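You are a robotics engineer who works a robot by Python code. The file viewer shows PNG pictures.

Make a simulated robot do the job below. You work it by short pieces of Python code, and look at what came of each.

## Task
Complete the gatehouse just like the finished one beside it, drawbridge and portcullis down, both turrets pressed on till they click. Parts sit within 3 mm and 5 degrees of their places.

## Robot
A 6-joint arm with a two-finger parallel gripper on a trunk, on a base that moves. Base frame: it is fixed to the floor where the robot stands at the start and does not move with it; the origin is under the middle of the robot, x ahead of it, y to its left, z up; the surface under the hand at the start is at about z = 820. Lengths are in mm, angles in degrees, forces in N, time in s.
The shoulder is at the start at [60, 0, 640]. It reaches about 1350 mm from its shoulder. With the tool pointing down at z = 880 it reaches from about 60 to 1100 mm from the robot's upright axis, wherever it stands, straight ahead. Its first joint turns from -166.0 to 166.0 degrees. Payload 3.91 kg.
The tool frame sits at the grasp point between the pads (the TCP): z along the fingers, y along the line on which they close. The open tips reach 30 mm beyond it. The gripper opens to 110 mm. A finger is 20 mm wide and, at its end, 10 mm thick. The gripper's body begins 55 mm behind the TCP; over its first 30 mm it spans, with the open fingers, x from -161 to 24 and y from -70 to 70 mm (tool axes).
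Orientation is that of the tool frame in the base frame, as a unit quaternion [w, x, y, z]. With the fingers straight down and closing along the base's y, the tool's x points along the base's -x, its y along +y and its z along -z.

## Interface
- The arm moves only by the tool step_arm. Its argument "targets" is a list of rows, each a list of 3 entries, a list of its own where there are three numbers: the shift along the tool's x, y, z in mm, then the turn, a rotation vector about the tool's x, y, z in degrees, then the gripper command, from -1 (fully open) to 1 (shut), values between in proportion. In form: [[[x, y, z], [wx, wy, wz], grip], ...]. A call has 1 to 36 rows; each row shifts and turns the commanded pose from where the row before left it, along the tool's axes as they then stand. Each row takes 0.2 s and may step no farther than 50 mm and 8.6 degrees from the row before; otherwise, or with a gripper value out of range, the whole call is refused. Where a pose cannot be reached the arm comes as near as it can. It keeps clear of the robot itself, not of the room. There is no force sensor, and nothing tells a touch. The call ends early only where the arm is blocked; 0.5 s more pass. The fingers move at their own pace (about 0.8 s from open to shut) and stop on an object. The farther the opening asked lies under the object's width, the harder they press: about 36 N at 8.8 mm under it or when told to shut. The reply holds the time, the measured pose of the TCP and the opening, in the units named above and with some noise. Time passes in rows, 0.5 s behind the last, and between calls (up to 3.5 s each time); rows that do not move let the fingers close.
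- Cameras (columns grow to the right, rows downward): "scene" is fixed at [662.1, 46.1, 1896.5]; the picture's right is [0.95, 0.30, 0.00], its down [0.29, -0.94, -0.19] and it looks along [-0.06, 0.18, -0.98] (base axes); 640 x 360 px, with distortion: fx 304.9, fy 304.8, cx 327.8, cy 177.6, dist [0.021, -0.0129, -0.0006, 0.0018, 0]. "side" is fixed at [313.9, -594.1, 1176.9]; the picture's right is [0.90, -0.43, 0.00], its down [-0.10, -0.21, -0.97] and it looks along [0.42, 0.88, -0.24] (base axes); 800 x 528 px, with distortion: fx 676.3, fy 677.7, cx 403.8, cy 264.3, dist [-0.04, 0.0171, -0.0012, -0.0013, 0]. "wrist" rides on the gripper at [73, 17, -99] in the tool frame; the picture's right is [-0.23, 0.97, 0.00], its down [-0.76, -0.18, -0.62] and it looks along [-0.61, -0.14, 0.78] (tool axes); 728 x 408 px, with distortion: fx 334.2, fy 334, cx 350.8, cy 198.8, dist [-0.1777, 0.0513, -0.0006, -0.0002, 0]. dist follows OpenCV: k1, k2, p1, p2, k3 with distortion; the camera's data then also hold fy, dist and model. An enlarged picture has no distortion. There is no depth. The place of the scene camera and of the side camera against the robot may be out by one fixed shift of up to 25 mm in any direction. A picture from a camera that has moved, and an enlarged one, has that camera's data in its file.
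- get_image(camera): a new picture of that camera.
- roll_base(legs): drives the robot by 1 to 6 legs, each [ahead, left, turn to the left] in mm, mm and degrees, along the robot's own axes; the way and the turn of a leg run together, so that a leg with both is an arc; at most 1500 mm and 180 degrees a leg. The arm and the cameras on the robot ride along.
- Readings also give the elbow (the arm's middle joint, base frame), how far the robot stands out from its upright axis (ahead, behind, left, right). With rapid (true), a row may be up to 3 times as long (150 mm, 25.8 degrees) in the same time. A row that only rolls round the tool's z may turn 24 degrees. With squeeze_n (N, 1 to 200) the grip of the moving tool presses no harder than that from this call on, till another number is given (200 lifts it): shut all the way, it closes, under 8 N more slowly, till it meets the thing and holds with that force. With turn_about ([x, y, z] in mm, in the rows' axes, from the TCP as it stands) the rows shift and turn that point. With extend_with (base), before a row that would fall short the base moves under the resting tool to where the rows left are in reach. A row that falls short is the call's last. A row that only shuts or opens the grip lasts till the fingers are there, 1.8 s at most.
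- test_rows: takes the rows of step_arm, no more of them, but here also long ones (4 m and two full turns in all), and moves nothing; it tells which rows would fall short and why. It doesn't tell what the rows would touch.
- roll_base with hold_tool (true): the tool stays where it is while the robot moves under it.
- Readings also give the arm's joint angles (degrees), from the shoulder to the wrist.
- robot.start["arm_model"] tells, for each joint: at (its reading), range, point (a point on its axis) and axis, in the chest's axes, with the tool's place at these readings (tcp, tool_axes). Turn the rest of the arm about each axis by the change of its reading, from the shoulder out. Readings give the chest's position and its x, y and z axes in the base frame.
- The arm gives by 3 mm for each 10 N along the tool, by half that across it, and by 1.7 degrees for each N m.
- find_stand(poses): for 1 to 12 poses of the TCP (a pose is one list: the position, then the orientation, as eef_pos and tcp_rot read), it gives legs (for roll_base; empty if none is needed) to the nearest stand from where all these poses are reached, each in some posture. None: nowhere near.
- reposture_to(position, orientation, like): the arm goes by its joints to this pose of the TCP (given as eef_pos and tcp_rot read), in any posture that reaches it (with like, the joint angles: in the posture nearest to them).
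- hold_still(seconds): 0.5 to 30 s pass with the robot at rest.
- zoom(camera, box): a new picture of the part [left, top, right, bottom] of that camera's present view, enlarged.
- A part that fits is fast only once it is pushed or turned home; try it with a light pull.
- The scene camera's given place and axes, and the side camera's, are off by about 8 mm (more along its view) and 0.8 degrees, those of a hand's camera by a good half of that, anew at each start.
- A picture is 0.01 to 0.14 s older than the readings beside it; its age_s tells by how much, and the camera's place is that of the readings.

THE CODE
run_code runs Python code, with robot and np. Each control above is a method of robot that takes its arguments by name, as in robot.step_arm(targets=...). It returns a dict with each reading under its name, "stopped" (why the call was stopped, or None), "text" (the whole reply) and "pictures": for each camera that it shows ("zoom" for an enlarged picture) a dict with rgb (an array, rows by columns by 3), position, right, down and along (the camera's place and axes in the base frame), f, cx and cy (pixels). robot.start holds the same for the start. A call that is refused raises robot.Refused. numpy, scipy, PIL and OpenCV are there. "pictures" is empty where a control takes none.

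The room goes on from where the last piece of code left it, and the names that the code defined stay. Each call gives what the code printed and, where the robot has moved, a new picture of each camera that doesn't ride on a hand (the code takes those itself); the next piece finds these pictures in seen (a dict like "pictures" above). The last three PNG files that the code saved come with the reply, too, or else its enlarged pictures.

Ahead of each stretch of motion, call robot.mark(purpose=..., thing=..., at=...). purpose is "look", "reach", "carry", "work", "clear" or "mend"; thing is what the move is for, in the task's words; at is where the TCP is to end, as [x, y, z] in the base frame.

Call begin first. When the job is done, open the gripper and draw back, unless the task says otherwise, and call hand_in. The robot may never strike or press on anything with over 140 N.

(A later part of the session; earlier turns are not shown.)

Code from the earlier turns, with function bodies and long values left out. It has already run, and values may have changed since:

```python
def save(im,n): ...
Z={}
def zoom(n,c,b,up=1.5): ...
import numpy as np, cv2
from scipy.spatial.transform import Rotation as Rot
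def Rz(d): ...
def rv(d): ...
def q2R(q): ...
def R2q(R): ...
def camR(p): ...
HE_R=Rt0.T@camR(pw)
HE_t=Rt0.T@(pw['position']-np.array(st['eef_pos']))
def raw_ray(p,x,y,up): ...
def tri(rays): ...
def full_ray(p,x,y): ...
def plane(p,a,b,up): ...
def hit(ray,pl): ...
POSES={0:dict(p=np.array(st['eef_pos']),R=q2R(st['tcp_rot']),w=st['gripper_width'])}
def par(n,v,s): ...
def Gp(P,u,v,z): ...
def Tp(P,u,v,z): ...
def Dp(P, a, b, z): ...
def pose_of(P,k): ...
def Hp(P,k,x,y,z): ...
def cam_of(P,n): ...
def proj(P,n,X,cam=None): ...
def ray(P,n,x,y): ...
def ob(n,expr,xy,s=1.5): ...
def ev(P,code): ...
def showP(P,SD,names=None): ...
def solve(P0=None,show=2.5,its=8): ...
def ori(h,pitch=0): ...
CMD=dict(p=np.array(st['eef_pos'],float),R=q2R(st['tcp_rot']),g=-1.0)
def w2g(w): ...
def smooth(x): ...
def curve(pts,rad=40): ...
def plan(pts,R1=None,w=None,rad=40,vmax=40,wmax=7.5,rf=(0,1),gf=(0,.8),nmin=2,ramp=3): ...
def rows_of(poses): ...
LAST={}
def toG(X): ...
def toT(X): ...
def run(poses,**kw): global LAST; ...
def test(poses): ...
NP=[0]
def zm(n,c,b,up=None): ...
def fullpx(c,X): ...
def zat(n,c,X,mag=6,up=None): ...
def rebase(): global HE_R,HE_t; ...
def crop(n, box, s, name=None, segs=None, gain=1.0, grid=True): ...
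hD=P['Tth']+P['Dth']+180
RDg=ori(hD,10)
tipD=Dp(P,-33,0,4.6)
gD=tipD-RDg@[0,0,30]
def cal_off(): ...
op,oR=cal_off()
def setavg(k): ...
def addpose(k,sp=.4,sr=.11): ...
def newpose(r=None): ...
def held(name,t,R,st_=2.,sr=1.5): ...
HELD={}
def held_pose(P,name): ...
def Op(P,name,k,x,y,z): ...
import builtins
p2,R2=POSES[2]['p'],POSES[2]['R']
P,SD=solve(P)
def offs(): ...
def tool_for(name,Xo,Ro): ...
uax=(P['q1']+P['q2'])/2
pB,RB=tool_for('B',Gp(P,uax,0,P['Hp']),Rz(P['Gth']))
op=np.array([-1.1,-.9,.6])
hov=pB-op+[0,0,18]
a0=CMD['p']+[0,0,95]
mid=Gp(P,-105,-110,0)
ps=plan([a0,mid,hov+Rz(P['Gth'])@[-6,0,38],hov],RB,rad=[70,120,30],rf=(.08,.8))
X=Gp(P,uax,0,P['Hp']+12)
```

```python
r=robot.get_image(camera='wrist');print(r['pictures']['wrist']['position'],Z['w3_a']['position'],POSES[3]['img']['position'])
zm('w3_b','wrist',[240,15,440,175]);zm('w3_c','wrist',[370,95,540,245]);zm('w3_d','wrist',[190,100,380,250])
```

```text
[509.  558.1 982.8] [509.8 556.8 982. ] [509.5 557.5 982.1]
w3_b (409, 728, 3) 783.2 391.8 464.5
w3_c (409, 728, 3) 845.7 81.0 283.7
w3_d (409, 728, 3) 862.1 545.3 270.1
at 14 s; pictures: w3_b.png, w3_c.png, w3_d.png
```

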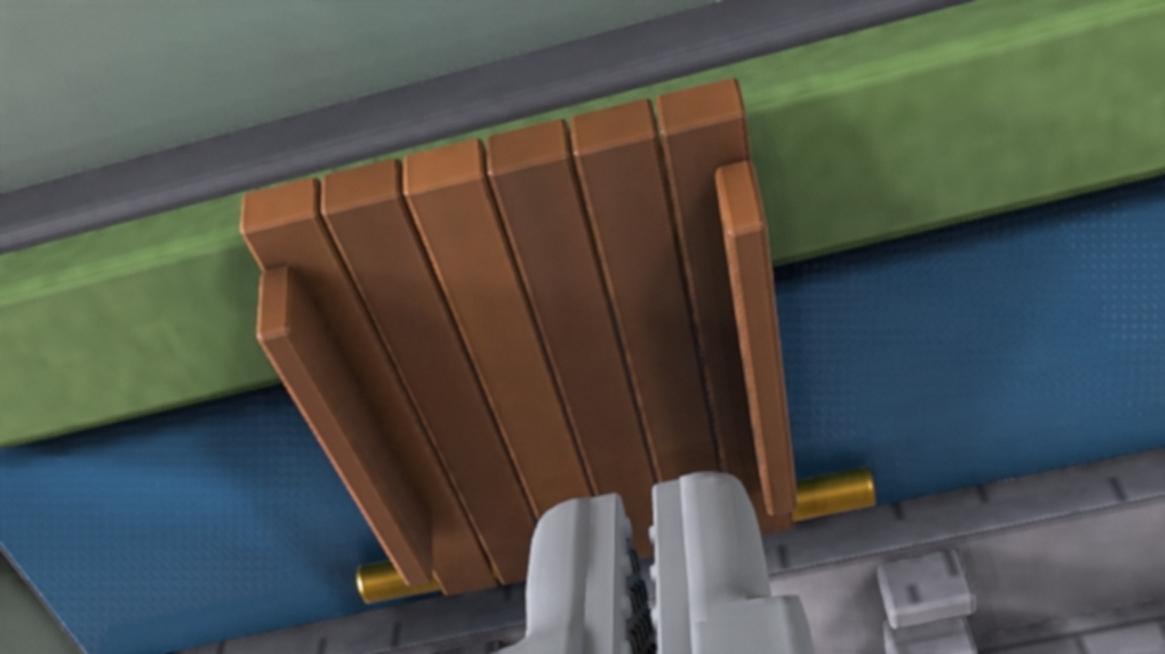

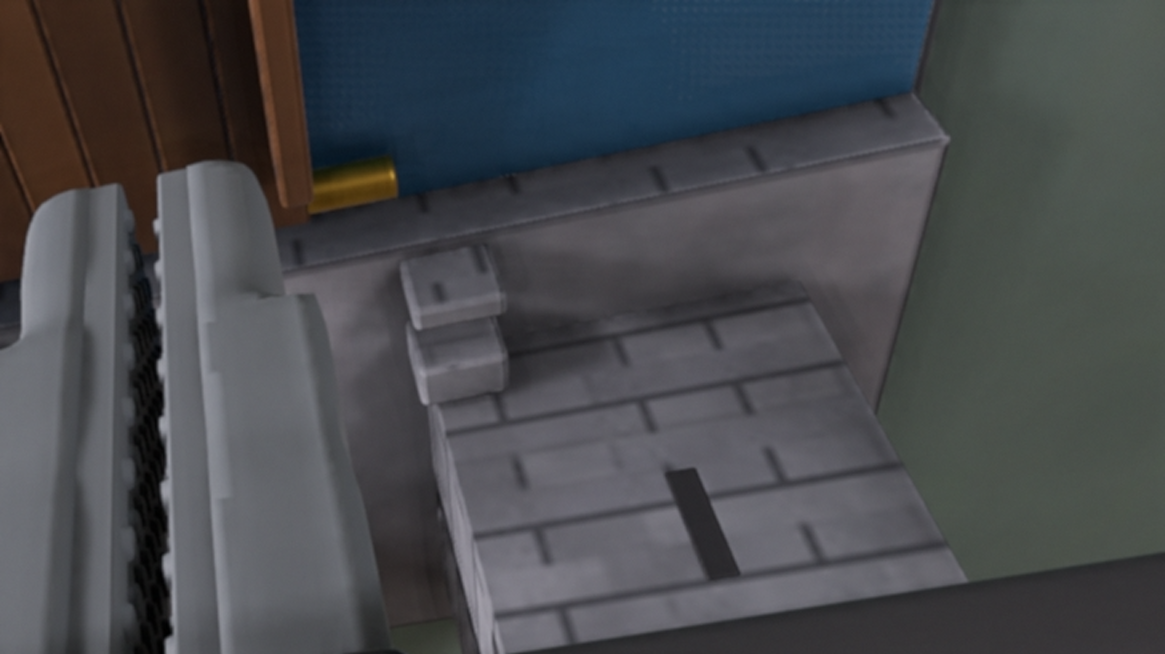

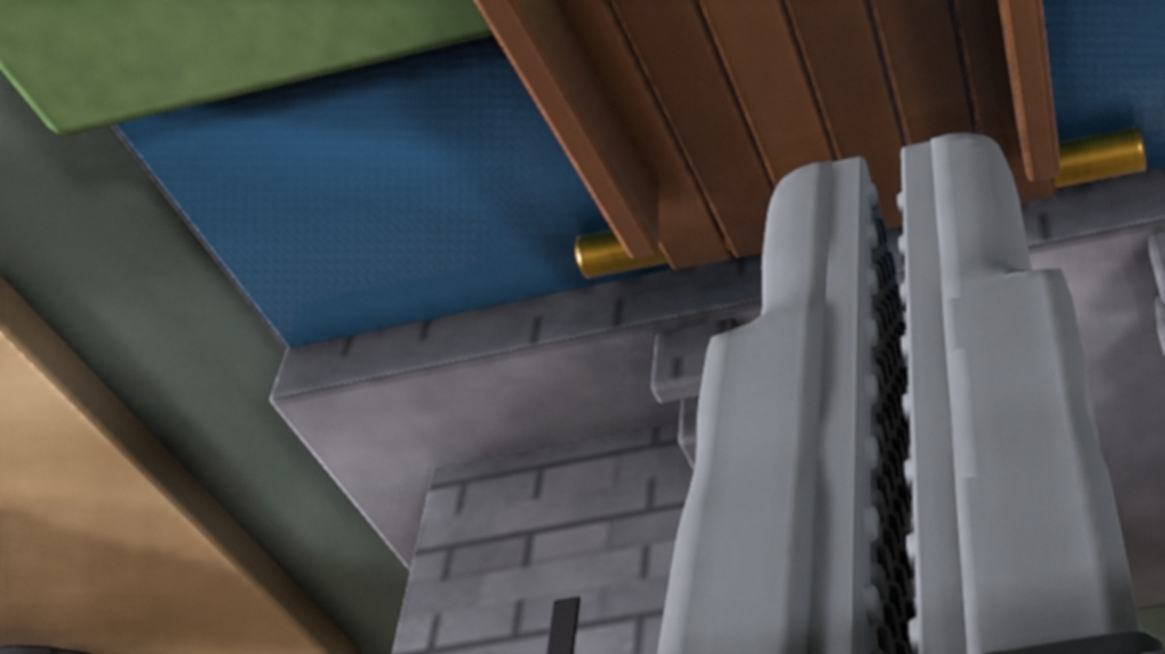

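```python
# average the extra samples of the hand camera's place at pose 3
d=POSES[3];sm=[d['img'],Z['w3_a'],Z['w3_b'],Z['w3_c'],Z['w3_d']]
print([s['position'] for s in sm])
def setavg(k,extra=()):
    d=POSES[k];sm=[d['img']]+list(extra);u=[];
    for s in sm:
        if not any(np.allclose(s['position'],t['position']) for t in u): u.append(s)
    d['R']=Rot.from_matrix([camR(s)@HE_R.T for s in u]+[d['Rr']]).mean().as_matrix()
    d['p']=np.mean([np.array(s['position'])-d['R']@HE_t for s in u]+[d['pr']],0)
setavg(3,sm);addpose(3)
def free(name,u,v,z,rx=0,ry=0,rz=0,s=10,sr=10):
    for a,x in zip('uvz',(u,v,z)): par(f'{name}_{a}',x,s)
    for a,x in zip('xyz',(rx,ry,rz)): par(f'{name}_r{a}',x,sr)
def free_pose(P,name): return np.array([P[f'{name}_{a}'] for a in 'uvz']),rv([P[f'{name}_r{a}'] for a in 'xyz'])
def Fp(P,name,x,y,z):
    t,R=free_pose(P,name);return Gp(P,*(t+R@np.array([x,y,z])))
builtins.Fp=Fp
free('B3',-57,-8,14,0,14,0)
for n,v in [('Hm',14),('bu0',-112),('bu1',-94),('Hb',25)]: par(n,v,6)
F=lambda e:f'Fp(P,"B3",{e})'
for e,q in [('-Dl,-Dw,Dt',(241,233)),('-Dl,Dw,Dt',(746,117)),('-Dl,-Dw,0',(243,193)),('-Dl,Dw,0',(738,78)),('Db,-Dw,Dt',(445,595)),('Db,Dw,Dt',(793,527)),('0,-Da,Dt/2',(359,585)),('0,Da,Dt/2',(874,488))]: ob('w3_b',F(e),q,2.5)
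for e,q in [('-Dl,-Dw,Dt',(345,497)),('-Dl,-Dw,0',(346,526)),('-Dl,Dw,Dt',(214,446)),('0,-Da,Dt/2',(661,541))]: ob('s3_a',F(e),q,2)
for e,q in [('-Dl,-Dw,Dt',(375,457)),('-Dl,Dw,Dt',(377,298)),('0,-Da,Dt/2',(579,521))]: ob('c3_a',F(e),q,2)
ob('w3_c','G(pfu,pv,Hp)',(949,139),2);ob('w3_c','G(pfu,pv,Hm)',(915,93),2);ob('w3_d','G(pfu,-pv,Hp)',(270,401),2);ob('w3_d','G(pfu,-pv,Hm)',(289,348),2)
ob('w3_c','G(-a,vo,Hp)',(800,283),3);ob('w3_d','G(-a,-vo,Hp)',(436,468),3)
ob('w3_c','G(q0,qi,Hp)',(400,261),2.5);ob('w3_c','G(q0,qo,Hp)',(486,244),2.5);ob('w3_c','G(q1,qi,Hp+qh)',(416,331),2.5);ob('w3_c','G(q1,qo,Hp+qh)',(505,313),2.5);ob('w3_c','G(q3,qi,Hp+qh)',(423,405),2.5);ob('w3_c','G(q3,qo,Hp+qh)',(508,388),2.5)
ob('w3_d','G(bu1,-pv,Hb)',(57,134),2.5);ob('s3_a','G(bu1,-pv,Hb)',(644,604),2);ob('s3_a','G(bu0,-pv,Hb)',(556,619),2);ob('s3_a','G(bu0,pv,Hb)',(46,427),2);ob('s3_a','G(bu1,pv,Hb)',(129,411),2);ob('s3_a','G(pfu,pv,Hp)',(321,373),2)
ob('c3_a','G(bu0,-pv,Hb)',(394,668),2);ob('c3_a','G(bu1,-pv,Hb)',(458,668),2)
ob('c3_a','G(-a,-vi,Ht)',(725,310));ob('c3_a','G(a,-vi,Ht)',(934,310));ob('c3_a','G(a,-vo,Ht)',(939,484));ob('c3_a','G(-a,-vo,Ht)',(728,484))
P,SD=solve(P);showP(P,SD,[n for n in P if n[:2] in('B3','k3')]+'Gx Gy Gth zt Hp Ht Hm bu0 bu1 Hb pfu q1 q2 wrist_px wrist_py wrist_pz wrist_rx wrist_ry wrist_rz'.split());offs()
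```

```text
[array([509.5, 557.5, 982.1]), array([509.8, 556.8, 982. ]), array([509. , 558.1, 982.8]), array([509. , 558.1, 982.8]), array([509. , 558.1, 982.8])]
rms 0.59 239 last step 0.0
   s_unf2 G(pfu,pv,Hp) [142. 581.] [-1.3 -3.8]
   w0_a G(-a,-vo,Hp) [401. 518.] [-2.1 -5.1]
k3_px=0.16(0.35); k3_rx=-0.00(0.09); k3_py=0.16(0.35); k3_ry=-0.07(0.10); k3_pz=-0.26(0.30); k3_rz=0.06(0.09); B3_u=-58.19(0.26); B3_v=-8.90(0.20); B3_z=17.08(0.83); B3_rx=-0.02(0.30); B3_ry=13.49(0.25); B3_rz=-1.37(0.18); Gx=676.06(0.40); Gy=590.11(0.40); Gth=16.78(0.09); zt=820.24(0.84); Hp=25.89(0.79); Ht=125.55(0.80); Hm=15.52(0.85); bu0=-114.80(0.32); bu1=-95.96(0.27); Hb=25.41(0.80); pfu=-49.35(0.20); q1=-44.35(0.17); q2=-36.60(0.16); wrist_px=2.35(0.33); wrist_py=-3.07(0.21); wrist_pz=-2.59(0.44); wrist_rx=0.03(0.09); wrist_ry=-0.00(0.08); wrist_rz=0.01(0.08)
1 [-1.71 -0.21  0.21] [-0.05  0.19 -0.1 ]
2 [-0.63 -1.48  1.42] [-0.02  0.25 -0.25]
3 [-2.43 -1.9  -0.63] [-0.11 -0.15 -0.13]
at 14 s; pictures: none, as the robot has not moved
```

```python
op,oR=cal_off()
Rg=ori(P['Gth']+P['B3_rz']+180,15)
tip=Gp(P,-82,-8.3,21.3);g=tip-Rg@[0,0,30]
robot.mark(purpose='mend',thing='drawbridge',at=g.round(1).tolist())
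pre=g-Rg@[0,0,33]
Rc=oR.T@Rg
ps=plan([pre-op],Rc,w=66,vmax=7,gf=(0,.3),nmin=4)
sv=dict(CMD);CMD.update(p=ps[-1][0],R=ps[-1][1],g=ps[-1][2])
ps+=plan([g-op],Rc,vmax=11);CMD.update(sv)
print(np.array([np.r_[toG(p[0]+op+p[1]@[0,0,30]),55*(1-p[2])] for p in ps]).round(1))
run(ps,squeeze_n=200);k=newpose()
zm('w4_a','wrist',[200,40,540,250]);zat('s4_a','side',tip+[0,0,15],6)
```

```text
[[-75.7  -0.8  48.   15.1]
 [-78.4  -2.1  48.9  51.8]
 [-82.6  -4.1  50.4  66. ]
 [-86.8  -6.2  51.8  66. ]
 [-89.5  -7.5  52.8  66. ]
 [-90.6  -8.   53.2  66. ]
 [-90.   -8.   51.   66. ]
 [-88.6  -8.1  45.7  66. ]
 [-86.3  -8.1  37.2  66. ]
 [-84.1  -8.2  28.8  66. ]
 [-82.6  -8.2  23.5  66. ]
 [-82.1  -8.2  21.3  66. ]]
t=16.7 rows=12 stopped=None pos=[594.6, 556.6, 872.9] err=[-0.29 -1.73  1.76] rot err=[0.12 0.16 0.02] width=66.2 joints=[-48.3, 14.0, 0.0, 94.4, -9.0, 59.1, 36.7]
pose 4 mean reading minus command [-0.73 -1.55  2.2 ] [ 0.16  0.2  -0.01] G [-88.   -8.3  53.1]
w4_a (409, 728, 3) 593.4 322.9 311.5
s4_a (525, 800, 3) 4033.2 1172.5 180.1
at 17 s; pictures: scene, side, w4_a.png, s4_a.png
```

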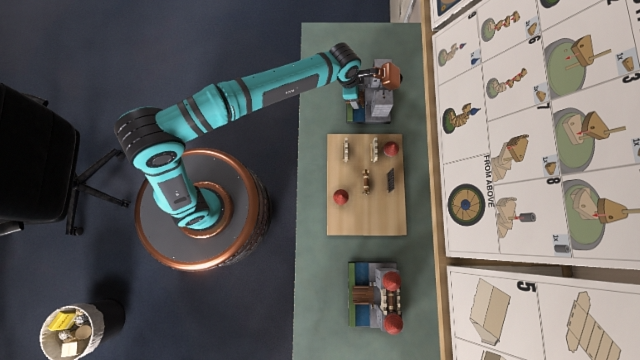

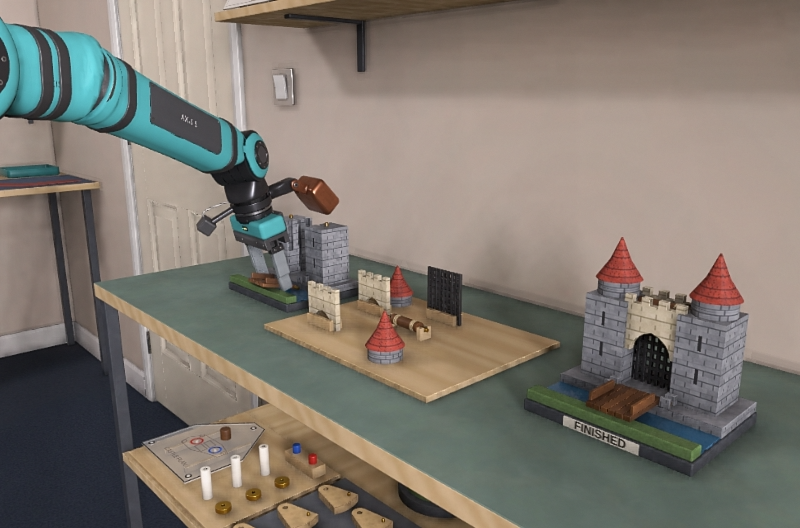

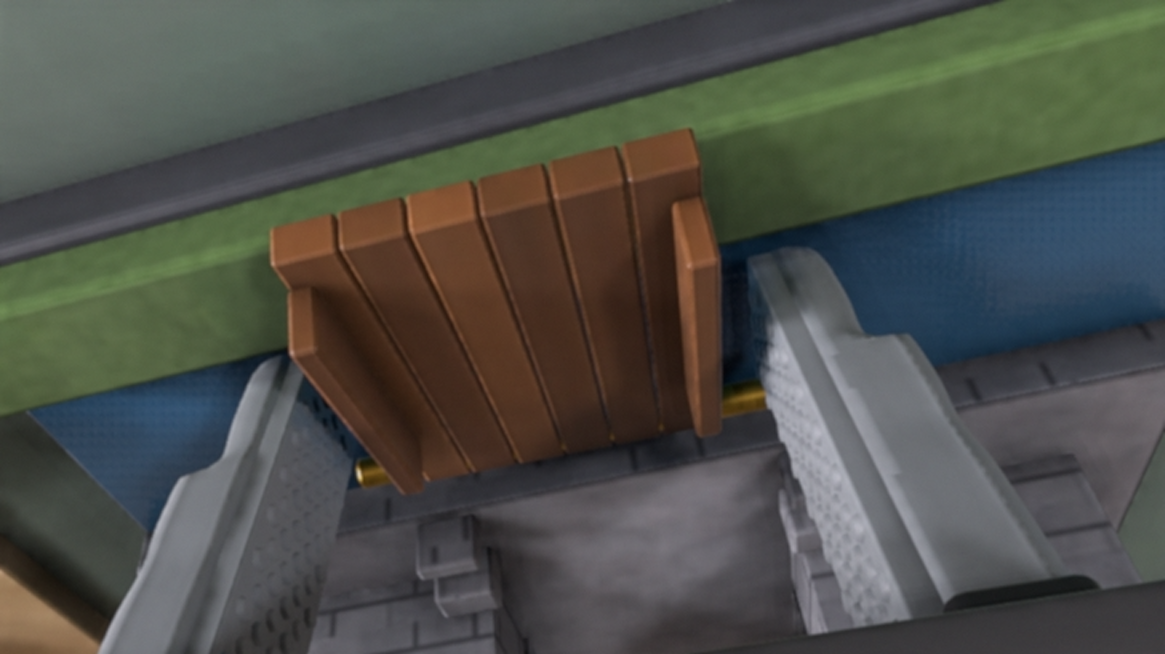

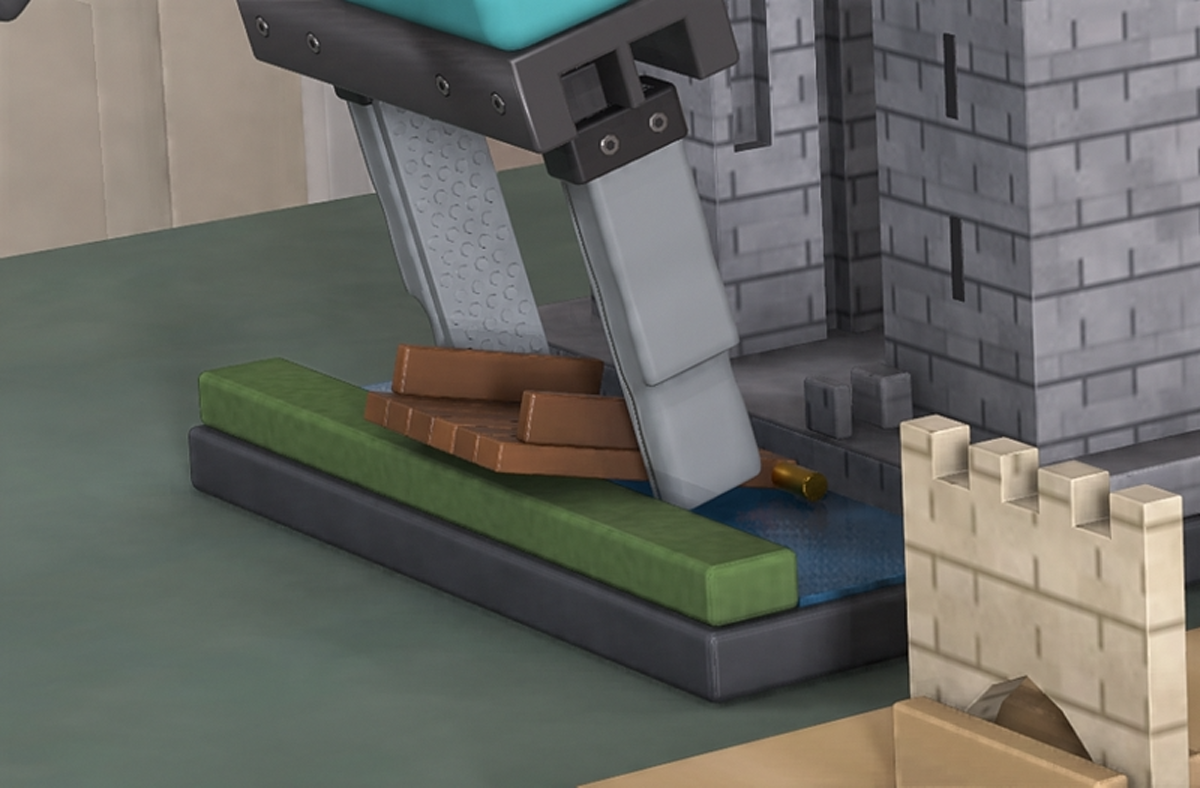

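```python
setavg(4,[Z['w4_a']]);addpose(4)
for e,q in [('-Dl,-Dw,Dt',(272,265)),('-Dl,Dw,Dt',(699,163)),('-Dl,-Dw,0',(271,229)),('-Dl,Dw,0',(691,127)),('0,-Da,Dt/2',(358,473))]: ob('w4_a',F(e),q,2)
ob('w4_a','G(q0,-qo,Hp)',(416,524),2.5);ob('w4_a','G(q0,-qi,Hp)',(473,513),2.5);ob('w4_a','G(q1,-qo,Hp+qh)',(419,581),2.5);ob('w4_a','G(q3,-qo,Hp+qh)',(443,617),2.5);ob('w4_a','G(q3,-qi,Hp+qh)',(501,606),2.5);ob('w4_a','G(-a,vo,Hp)',(1073,454),3)
for y,q in [('sy2',(262,26)),('sy1',(313,43)),('-sy1',(443,85)),('-sy2',(498,103))]: ob('s4_a',f'H(4,sx,{y},sz)',q,1.5)
ob('w4_a','H(4,fx,w4,fz)',(747,259),3)
P,SD=solve(P);offs()
print([toG(Hp(P,4,x,0,30)).round(1) for x in (10,0,-10)]);showP(P,SD,[n for n in P if n[:2] in('B3',)]+['Hp','Hm','bu1'])
```

```text
rms 0.58 255 last step 0.0
   s_unf2 G(pfu,pv,Hp) [142. 581.] [-1.3 -3.9]
   w0_a G(-a,-vo,Hp) [401. 518.] [-2.2 -5. ]
   c3_a Fp(P,"B3",-Dl,Dw,Dt) [377. 298.] [ 5.  -2.4]
1 [-1.73 -0.23  0.23] [-0.05  0.19 -0.09]
2 [-0.62 -1.48  1.42] [-0.01  0.25 -0.25]
3 [-2.19 -1.93 -0.6 ] [-0.14 -0.15 -0.15]
4 [-1.01 -1.5   2.15] [0.18 0.24 0.  ]
[array([-90.4,  -7.7,  21.4]), array([-80.7,  -8. ,  24. ]), array([-71.1,  -8.2,  26.5])]
B3_u=-58.12(0.25); B3_v=-8.89(0.18); B3_z=17.02(0.82); B3_rx=-0.19(0.25); B3_ry=13.60(0.23); B3_rz=-1.42(0.16); Hp=25.94(0.79); Hm=15.56(0.85); bu1=-95.90(0.27)
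at 17 s; pictures: none, as the robot has not moved
```

```python
p1=CMD['p']+Rz(P['Gth'])@[-.6,-.2,-2.7]
run([(p1,CMD['R'],w2g(62)),(p1,CMD['R'],1.0)]);k=newpose()
zm('w5_a','wrist',[200,40,540,250]);zat('s5_a','side',tip+[0,0,15],6)
```

```text
t=17.6 rows=2 stopped=None pos=[594.5, 557.0, 872.5] err=[ 0.12 -0.97  4.06] rot err=[ 0.03  0.03 -0.11] width=51.9 joints=[-48.3, 14.1, 0.0, 94.4, -9.1, 59.0, 36.7]
pose 5 mean reading minus command [-0.28 -0.91  4.54] [ 0.1   0.08 -0.05] G [-88.1  -7.8  52.7]
w5_a (409, 728, 3) 593.4 322.9 311.5
s5_a (525, 800, 3) 4033.2 1172.5 180.1
at 18 s; pictures: scene, side, w5_a.png, s5_a.png
```

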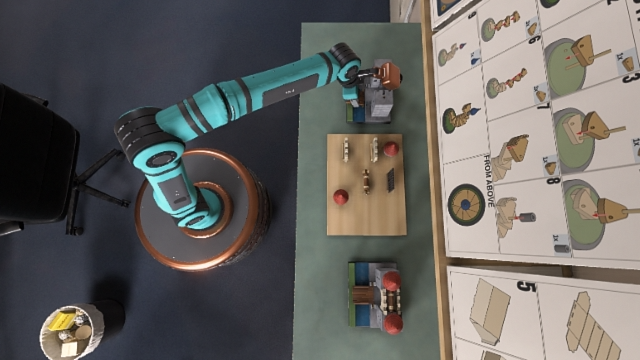

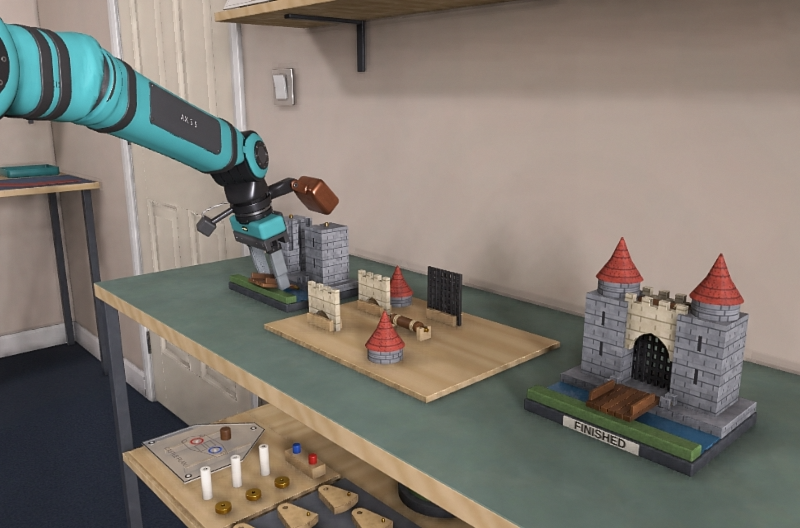

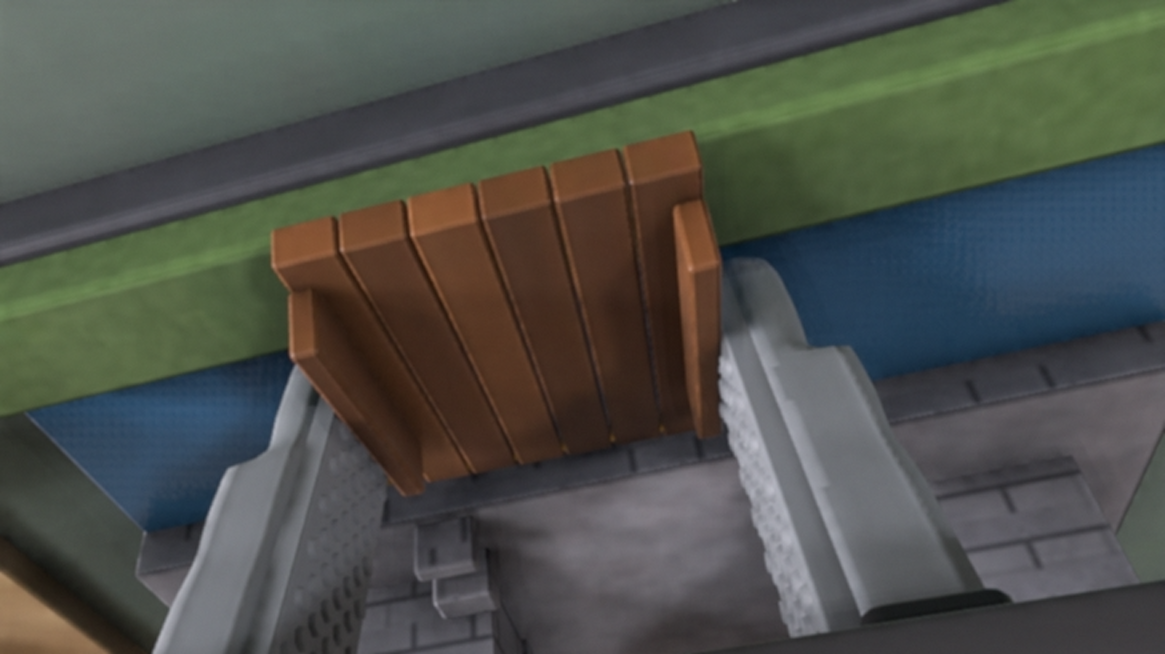

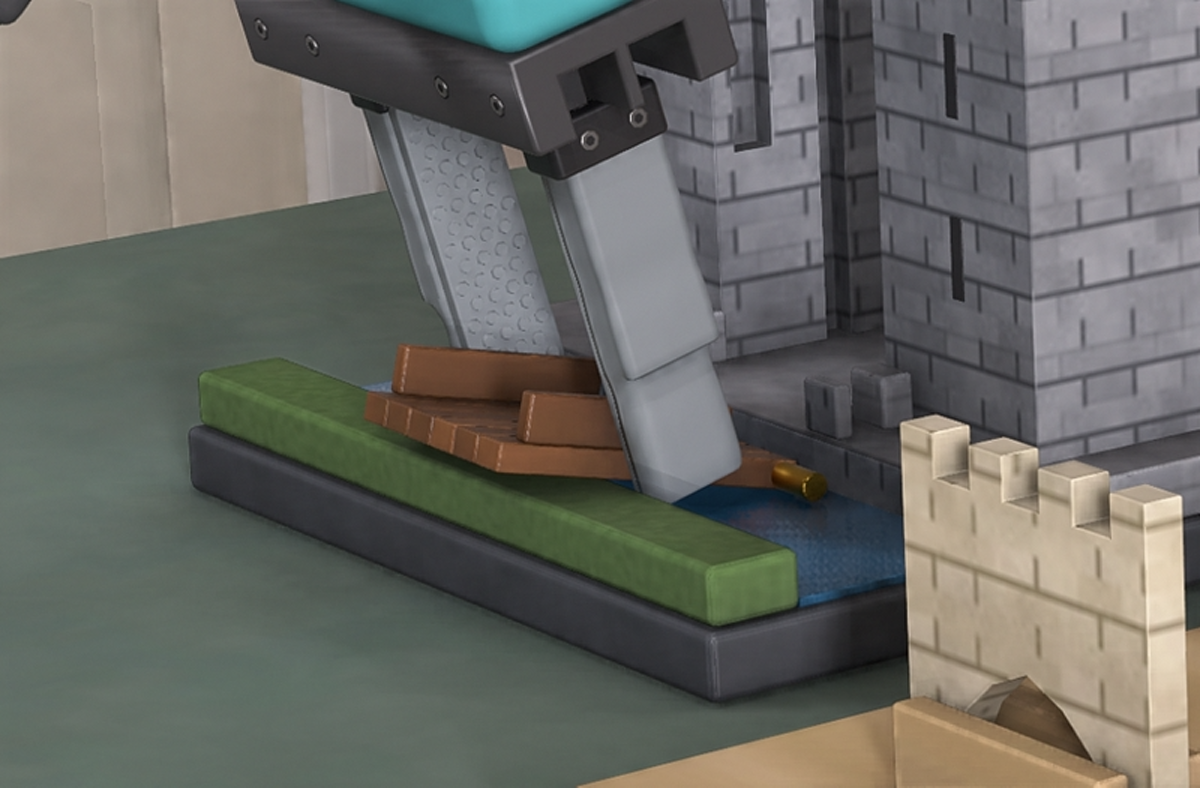

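```python
def plan_ref(t,pts,R1=None,**kw):
    # path of a point t (tool frame); pts in command space
    sv=dict(CMD);CMD['p']=CMD['p']+CMD['R']@t
    try: ps=plan(pts,R1,**kw)
    finally: CMD.update(sv)
    return [(p-R@t,R,g) for p,R,g in ps]
def chain(*fs):
    sv=dict(CMD);out=[]
    try:
        for f in fs:
            out+=f();CMD.update(p=out[-1][0],R=out[-1][1],g=out[-1][2])
    finally: CMD.update(sv)
    return out
setavg(5,[Z['w5_a']]);addpose(5)
p5,R5=POSES[5]['p'],POSES[5]['R'];tB,RB3=free_pose(P,'B3')
held('Bb',R5.T@(Gp(P,*tB)-p5),R5.T@Rz(P['Gth'])@RB3)
O=lambda nm,k,e:f'Op(P,"{nm}",{k},{e})'
for e,q in [('-Dl,-Dw,Dt',(273,267)),('-Dl,Dw,Dt',(700,166)),('-Dl,-Dw,0',(272,231)),('-Dl,Dw,0',(692,130))]: ob('w5_a',O('Bb',5,e),q,2)
for e,q in [('-Dl,-Dw,Dt',(498,443)),('-Dl,-Dw,0',(497,472)),('-Dl,Dw,Dt',(367,392)),('0,-Da,Dt/2',(815,486))]: ob('s5_a',O('Bb',5,e),q,2)
for y,q in [('sy2',(261,28)),('sy1',(312,45)),('-sy1',(442,87)),('-sy2',(497,104))]: ob('s5_a',f'H(5,sx,{y},sz)',q,1.5)
P,SD=solve(P);offs();print(held_pose(P,'Bb'))
uax=(P['q1']+P['q2'])/2
op=np.array([-1.3,-1.6,1.0]);oR=rv([.03,.1,-.08])
t,Rh=held_pose(P,'Bb');pB,RB=tool_for('Bb',Gp(P,uax,0,P['Hp']),Rz(P['Gth']))
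ps=plan_ref(t,[Gp(P,-58.5,-6,46)-op,Gp(P,uax,0,P['Hp']+16)-op],oR.T@RB,rad=12,vmax=9,rf=(.1,.9))
print(np.array([np.r_[toG(p+op+R@t),toG(p+op+R@(t+Rh@[-64.6,0,0]))] for p,R,g in ps]).round(1));test(ps)
robot.mark(purpose='carry',thing='drawbridge',at=pB.round(1).tolist())
run(ps);k=newpose()
X=Gp(P,uax-15,0,P['Hp']+15)
zm('w6_a','wrist',[200,40,540,250]);zat('s6_a','side',X,6);zat('c6_a','scene',X,6)
```

```text
rms 0.58 267 last step 0.0
   s_unf2 G(pfu,pv,Hp) [142. 581.] [-1.4 -4. ]
   w0_a G(-a,-vo,Hp) [401. 518.] [-2.2 -5.1]
1 [-1.74 -0.24  0.23] [-0.05  0.19 -0.09]
2 [-0.6  -1.48  1.41] [-0.    0.26 -0.25]
3 [-2.08 -1.93 -0.59] [-0.14 -0.16 -0.16]
4 [-0.94 -1.5   2.17] [ 0.18  0.22 -0.01]
5 [-0.5  -0.9   4.52] [ 0.11  0.13 -0.05]
(array([-20.36431559,  -0.2173431 ,  42.37576071]), array([[-0.87976152,  0.00198349, -0.47541111],
       [-0.00353637,  0.99993633,  0.01071605],
       [ 0.4754021 ,  0.0111088 , -0.87969849]]))
[[-5.880e+01 -8.800e+00  1.540e+01 -1.216e+02 -7.300e+00  3.040e+01]
 [-5.870e+01 -8.300e+00  2.030e+01 -1.217e+02 -6.900e+00  3.480e+01]
 [-5.870e+01 -7.600e+00  2.800e+01 -1.222e+02 -6.500e+00  3.980e+01]
 [-5.840e+01 -6.800e+00  3.660e+01 -1.226e+02 -6.100e+00  4.420e+01]
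 [-5.410e+01 -4.700e+00  4.340e+01 -1.186e+02 -4.400e+00  4.670e+01]
 [-4.690e+01 -2.100e+00  4.340e+01 -1.115e+02 -2.200e+00  4.380e+01]
 [-4.230e+01 -6.000e-01  4.240e+01 -1.069e+02 -7.000e-01  4.230e+01]
 [-4.040e+01 -0.000e+00  4.190e+01 -1.050e+02 -1.000e-01  4.180e+01]]
8 every row is in reach
t=19.7 rows=8 stopped=None pos=[601.9, 568.2, 890.2] err=[-0.54 -0.49  1.36] rot err=[-0.33  0.16 -0.24] width=51.9 joints=[-50.3, 11.7, 0.0, 97.5, -20.2, 48.0, 44.1]
pose 6 mean reading minus command [-0.76 -0.68  1.3 ] [-0.24  0.16 -0.17] G [-77.8   0.5  69.8]
w6_a (409, 728, 3) 593.4 322.9 311.5
s6_a (525, 800, 3) 4033.2 1112.5 216.1
c6_a (358, 640, 3) 1825.5 104.4 684.1
at 20 s; pictures: scene, side, w6_a.png, s6_a.png, c6_a.png
```

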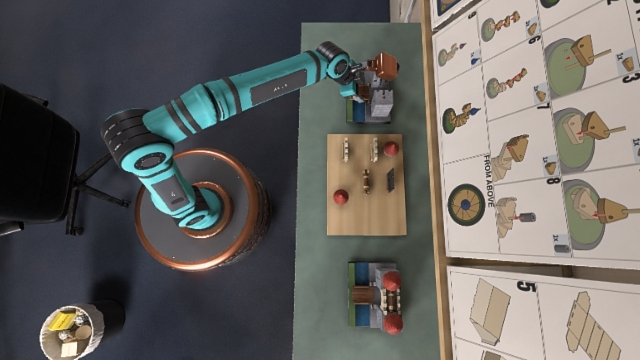

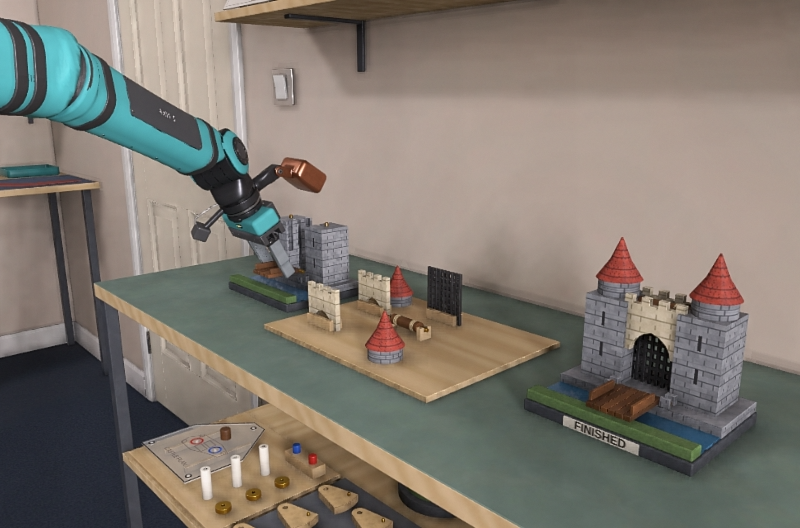

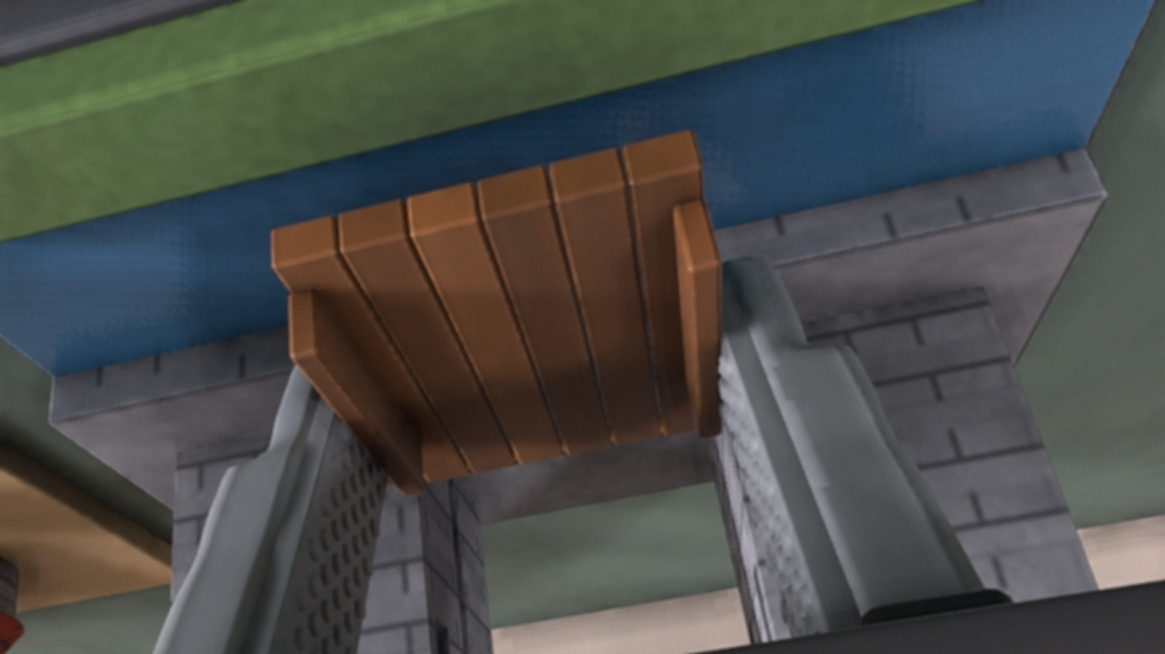

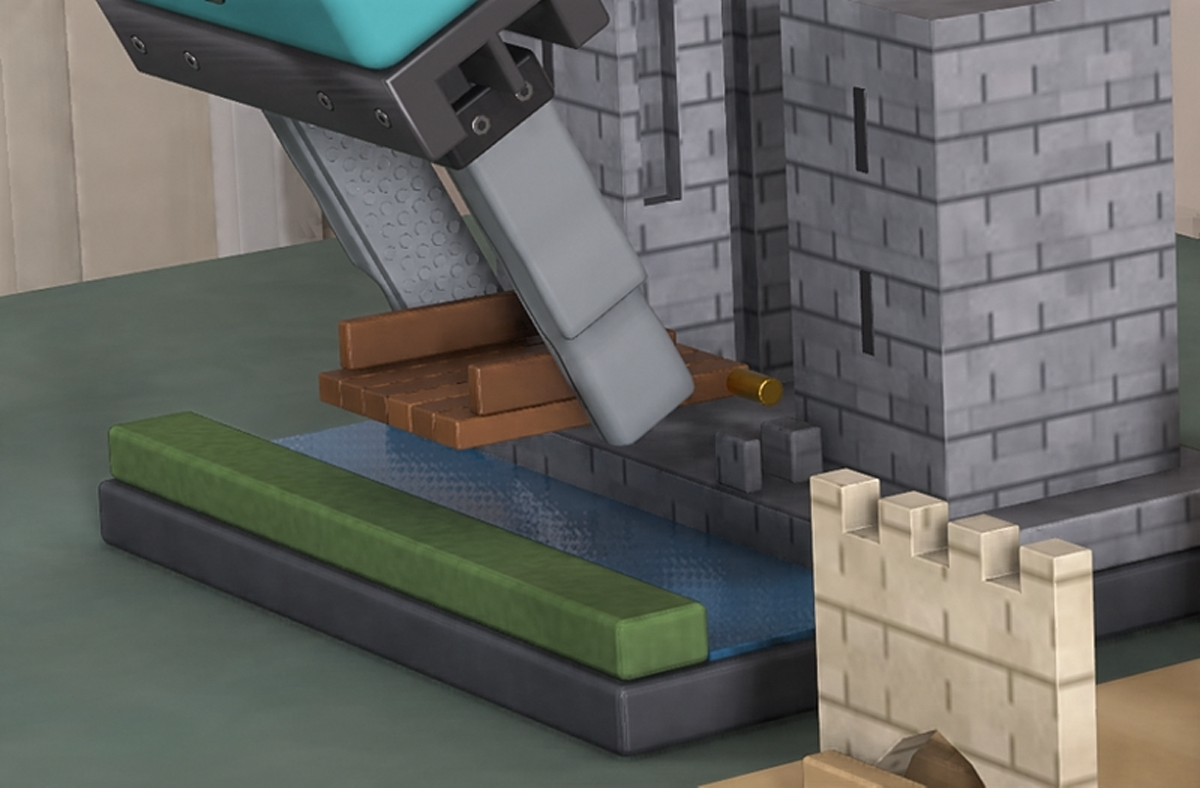

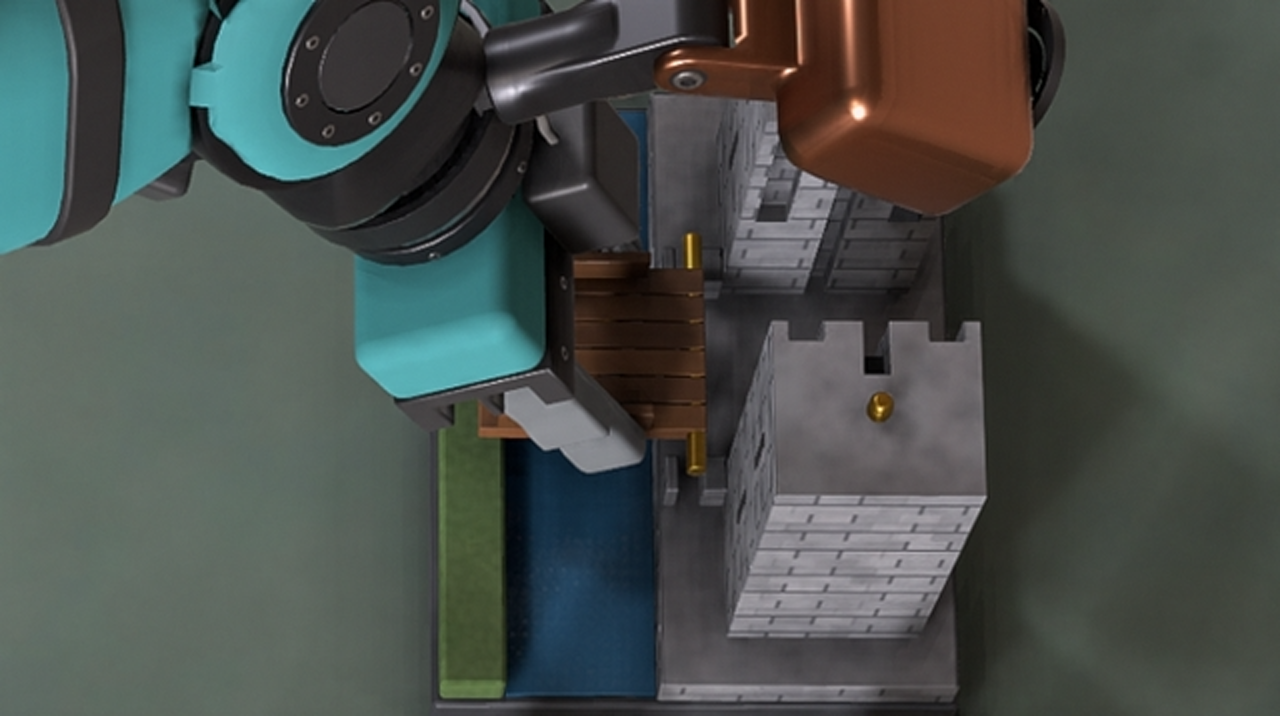

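```python
setavg(6,[Z['w6_a']]);addpose(6)
for e,q in [('-Dl,-Dw,Dt',(273,267)),('-Dl,Dw,Dt',(700,166)),('-Dl,-Dw,0',(272,231)),('-Dl,Dw,0',(692,130))]: ob('w6_a',O('Bb',6,e),q,2)
for e,q in [('G(pfu,pv,Hp)',(1107,196)),('G(pfu,pv,Hm)',(1086,149)),('G(pfu,-pv,Hp)',(49,422)),('G(pfu,-pv,Hm)',(53,376)),('G(-a,vo,Hp)',(983,286)),('G(-a,-vo,Hp)',(176,452))]: ob('w6_a',e,q,2)
for e,q in [('-Dl,-Dw,Dt',(458,421)),('-Dl,-Dw,0',(459,449)),('-Dl,Dw,Dt',(319,372)),('0,-Da,Dt/2',(770,391))]: ob('s6_a',O('Bb',6,e),q,1.5)
for y,q in [('sy2',(138,45)),('sy1',(191,60)),('-sy1',(324,101)),('-sy2',(382,118))]: ob('s6_a',f'H(6,sx,{y},sz)',q,1.5)
for e,q in [('0,Da,Dt/2',(692,237)),('0,-Da,Dt/2',(696,470)),('Db,Dw,Dt',(703,268)),('Db,-Dw,Dt',(706,432))]: ob('c6_a',O('Bb',6,e),q,1.5)
for e,q in [('G(-a,-vi,Ht)',(772,321)),('G(a,-vi,Ht)',(981,321)),('G(a,-vo,Ht)',(986,496)),('G(-a,-vo,Ht)',(775,496))]: ob('c6_a',e,q)
P,SD=solve(P);offs()
def objG(name,k):
    t,R=held_pose(P,name);p,Rt=pose_of(P,k);return toG(p+Rt@t),np.degrees(Rot.from_matrix(Rz(P['Gth']).T@Rt@R).as_rotvec())
print(objG('Bb',6),(P['q1']+P['q2'])/2,P['Hp'])
def box(f,x0,x1,y0,y1,z0,z1):
    return [[f(x0,y0,z),f(x1,y0,z),f(x1,y1,z),f(x0,y1,z),f(x0,y0,z)] for z in (z0,z1)]+[[f(x,y,z0),f(x,y,z1)] for x in(x0,x1) for y in (y0,y1)]
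G=lambda *a:Gp(P,*a)
sg=box(lambda *a:Op(P,'Bb',6,*a),-2.8,2.8,-P['Da'],P['Da'],2.8,2.8)
for s in(1,-1):
    sg+=box(G,P['q0'],P['q1'],s*P['qi'],s*P['qo'],P['Hp']+P['qh'],P['Hp']+P['qh'])+box(G,P['q2'],P['q3'],s*P['qi'],s*P['qo'],P['Hp']+P['qh'],P['Hp']+P['qh'])
a=crop('c6_a',(645,220,745,320),5,segs=sg,gain=1.6);b=crop('c6_a',(645,415,745,515),5,segs=sg,gain=1.6);save(np.hstack([a,b]),'k1.png')
```

```text
rms 0.57 293 last step 0.0
   s_unf2 G(pfu,pv,Hp) [142. 581.] [-1.5 -4.1]
   w0_a G(-a,-vo,Hp) [401. 518.] [-2.3 -5. ]
1 [-1.73 -0.25  0.21] [-0.05  0.19 -0.1 ]
2 [-0.61 -1.49  1.39] [-0.    0.25 -0.25]
3 [-2.11 -1.91 -0.59] [-0.13 -0.15 -0.16]
4 [-0.9  -1.48  2.09] [0.19 0.23 0.  ]
5 [-0.46 -0.92  4.45] [ 0.11  0.13 -0.05]
6 [-0.84 -0.67  1.52] [-0.26  0.12 -0.18]
(array([-39.8793407 ,   0.4906849 ,  42.26187574]), array([-0.24864492,  0.25911348, -0.06653203])) -40.44481371147913 25.88737884358742
at 20 s; pictures: k1.png
```

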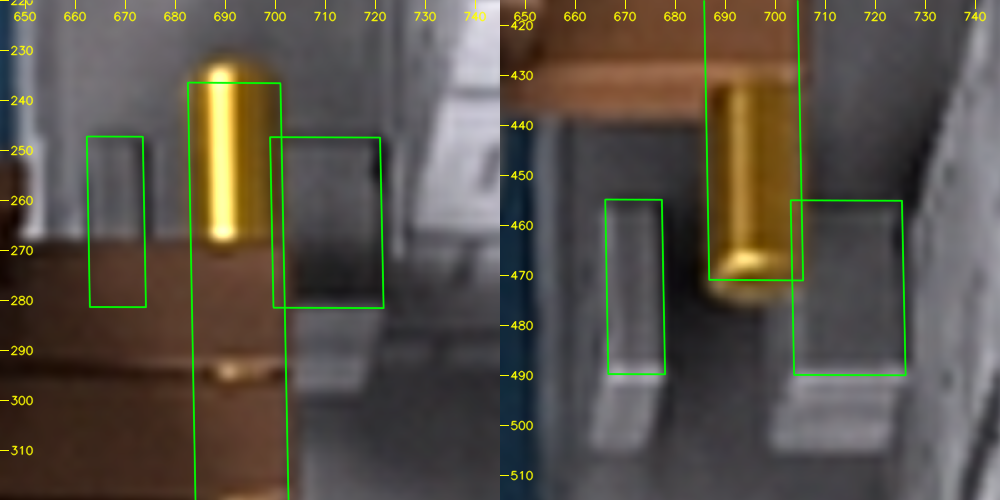

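```python
def dG(u,v,z): return Rz(P['Gth'])@np.array([u,v,z],float)
x,_=objG('Bb',6)
d=np.array([(P['q1']+P['q2'])/2,0,P['Hp']])-x
ps=plan([CMD['p']+dG(d[0],d[1],-3),CMD['p']+dG(d[0],d[1],d[2]-.5)],rad=2,vmax=5)
run(ps);k=newpose()
X=Gp(P,uax-15,0,P['Hp']+5)
zm('w7_a','wrist',[200,40,540,250]);zat('s7_a','side',X,6);zat('c7_a','scene',X,6)
```

```text
t=21.2 rows=6 stopped=None pos=[601.6, 567.4, 874.2] err=[-0.44 -0.66  2.23] rot err=[-0.33  0.16 -0.24] width=51.9 joints=[-50.3, 12.1, 0.0, 98.9, -20.7, 46.5, 44.9]
pose 7 mean reading minus command [-0.52 -0.92  1.86] [-0.22  0.18 -0.2 ] G [-78.2  -0.4  53.5]
w7_a (409, 728, 3) 593.4 322.9 311.5
s7_a (525, 800, 3) 4023.3 1107.8 186.1
c7_a (358, 640, 3) 1825.5 107.3 678.1
at 21 s; pictures: scene, side, w7_a.png, s7_a.png, c7_a.png
```

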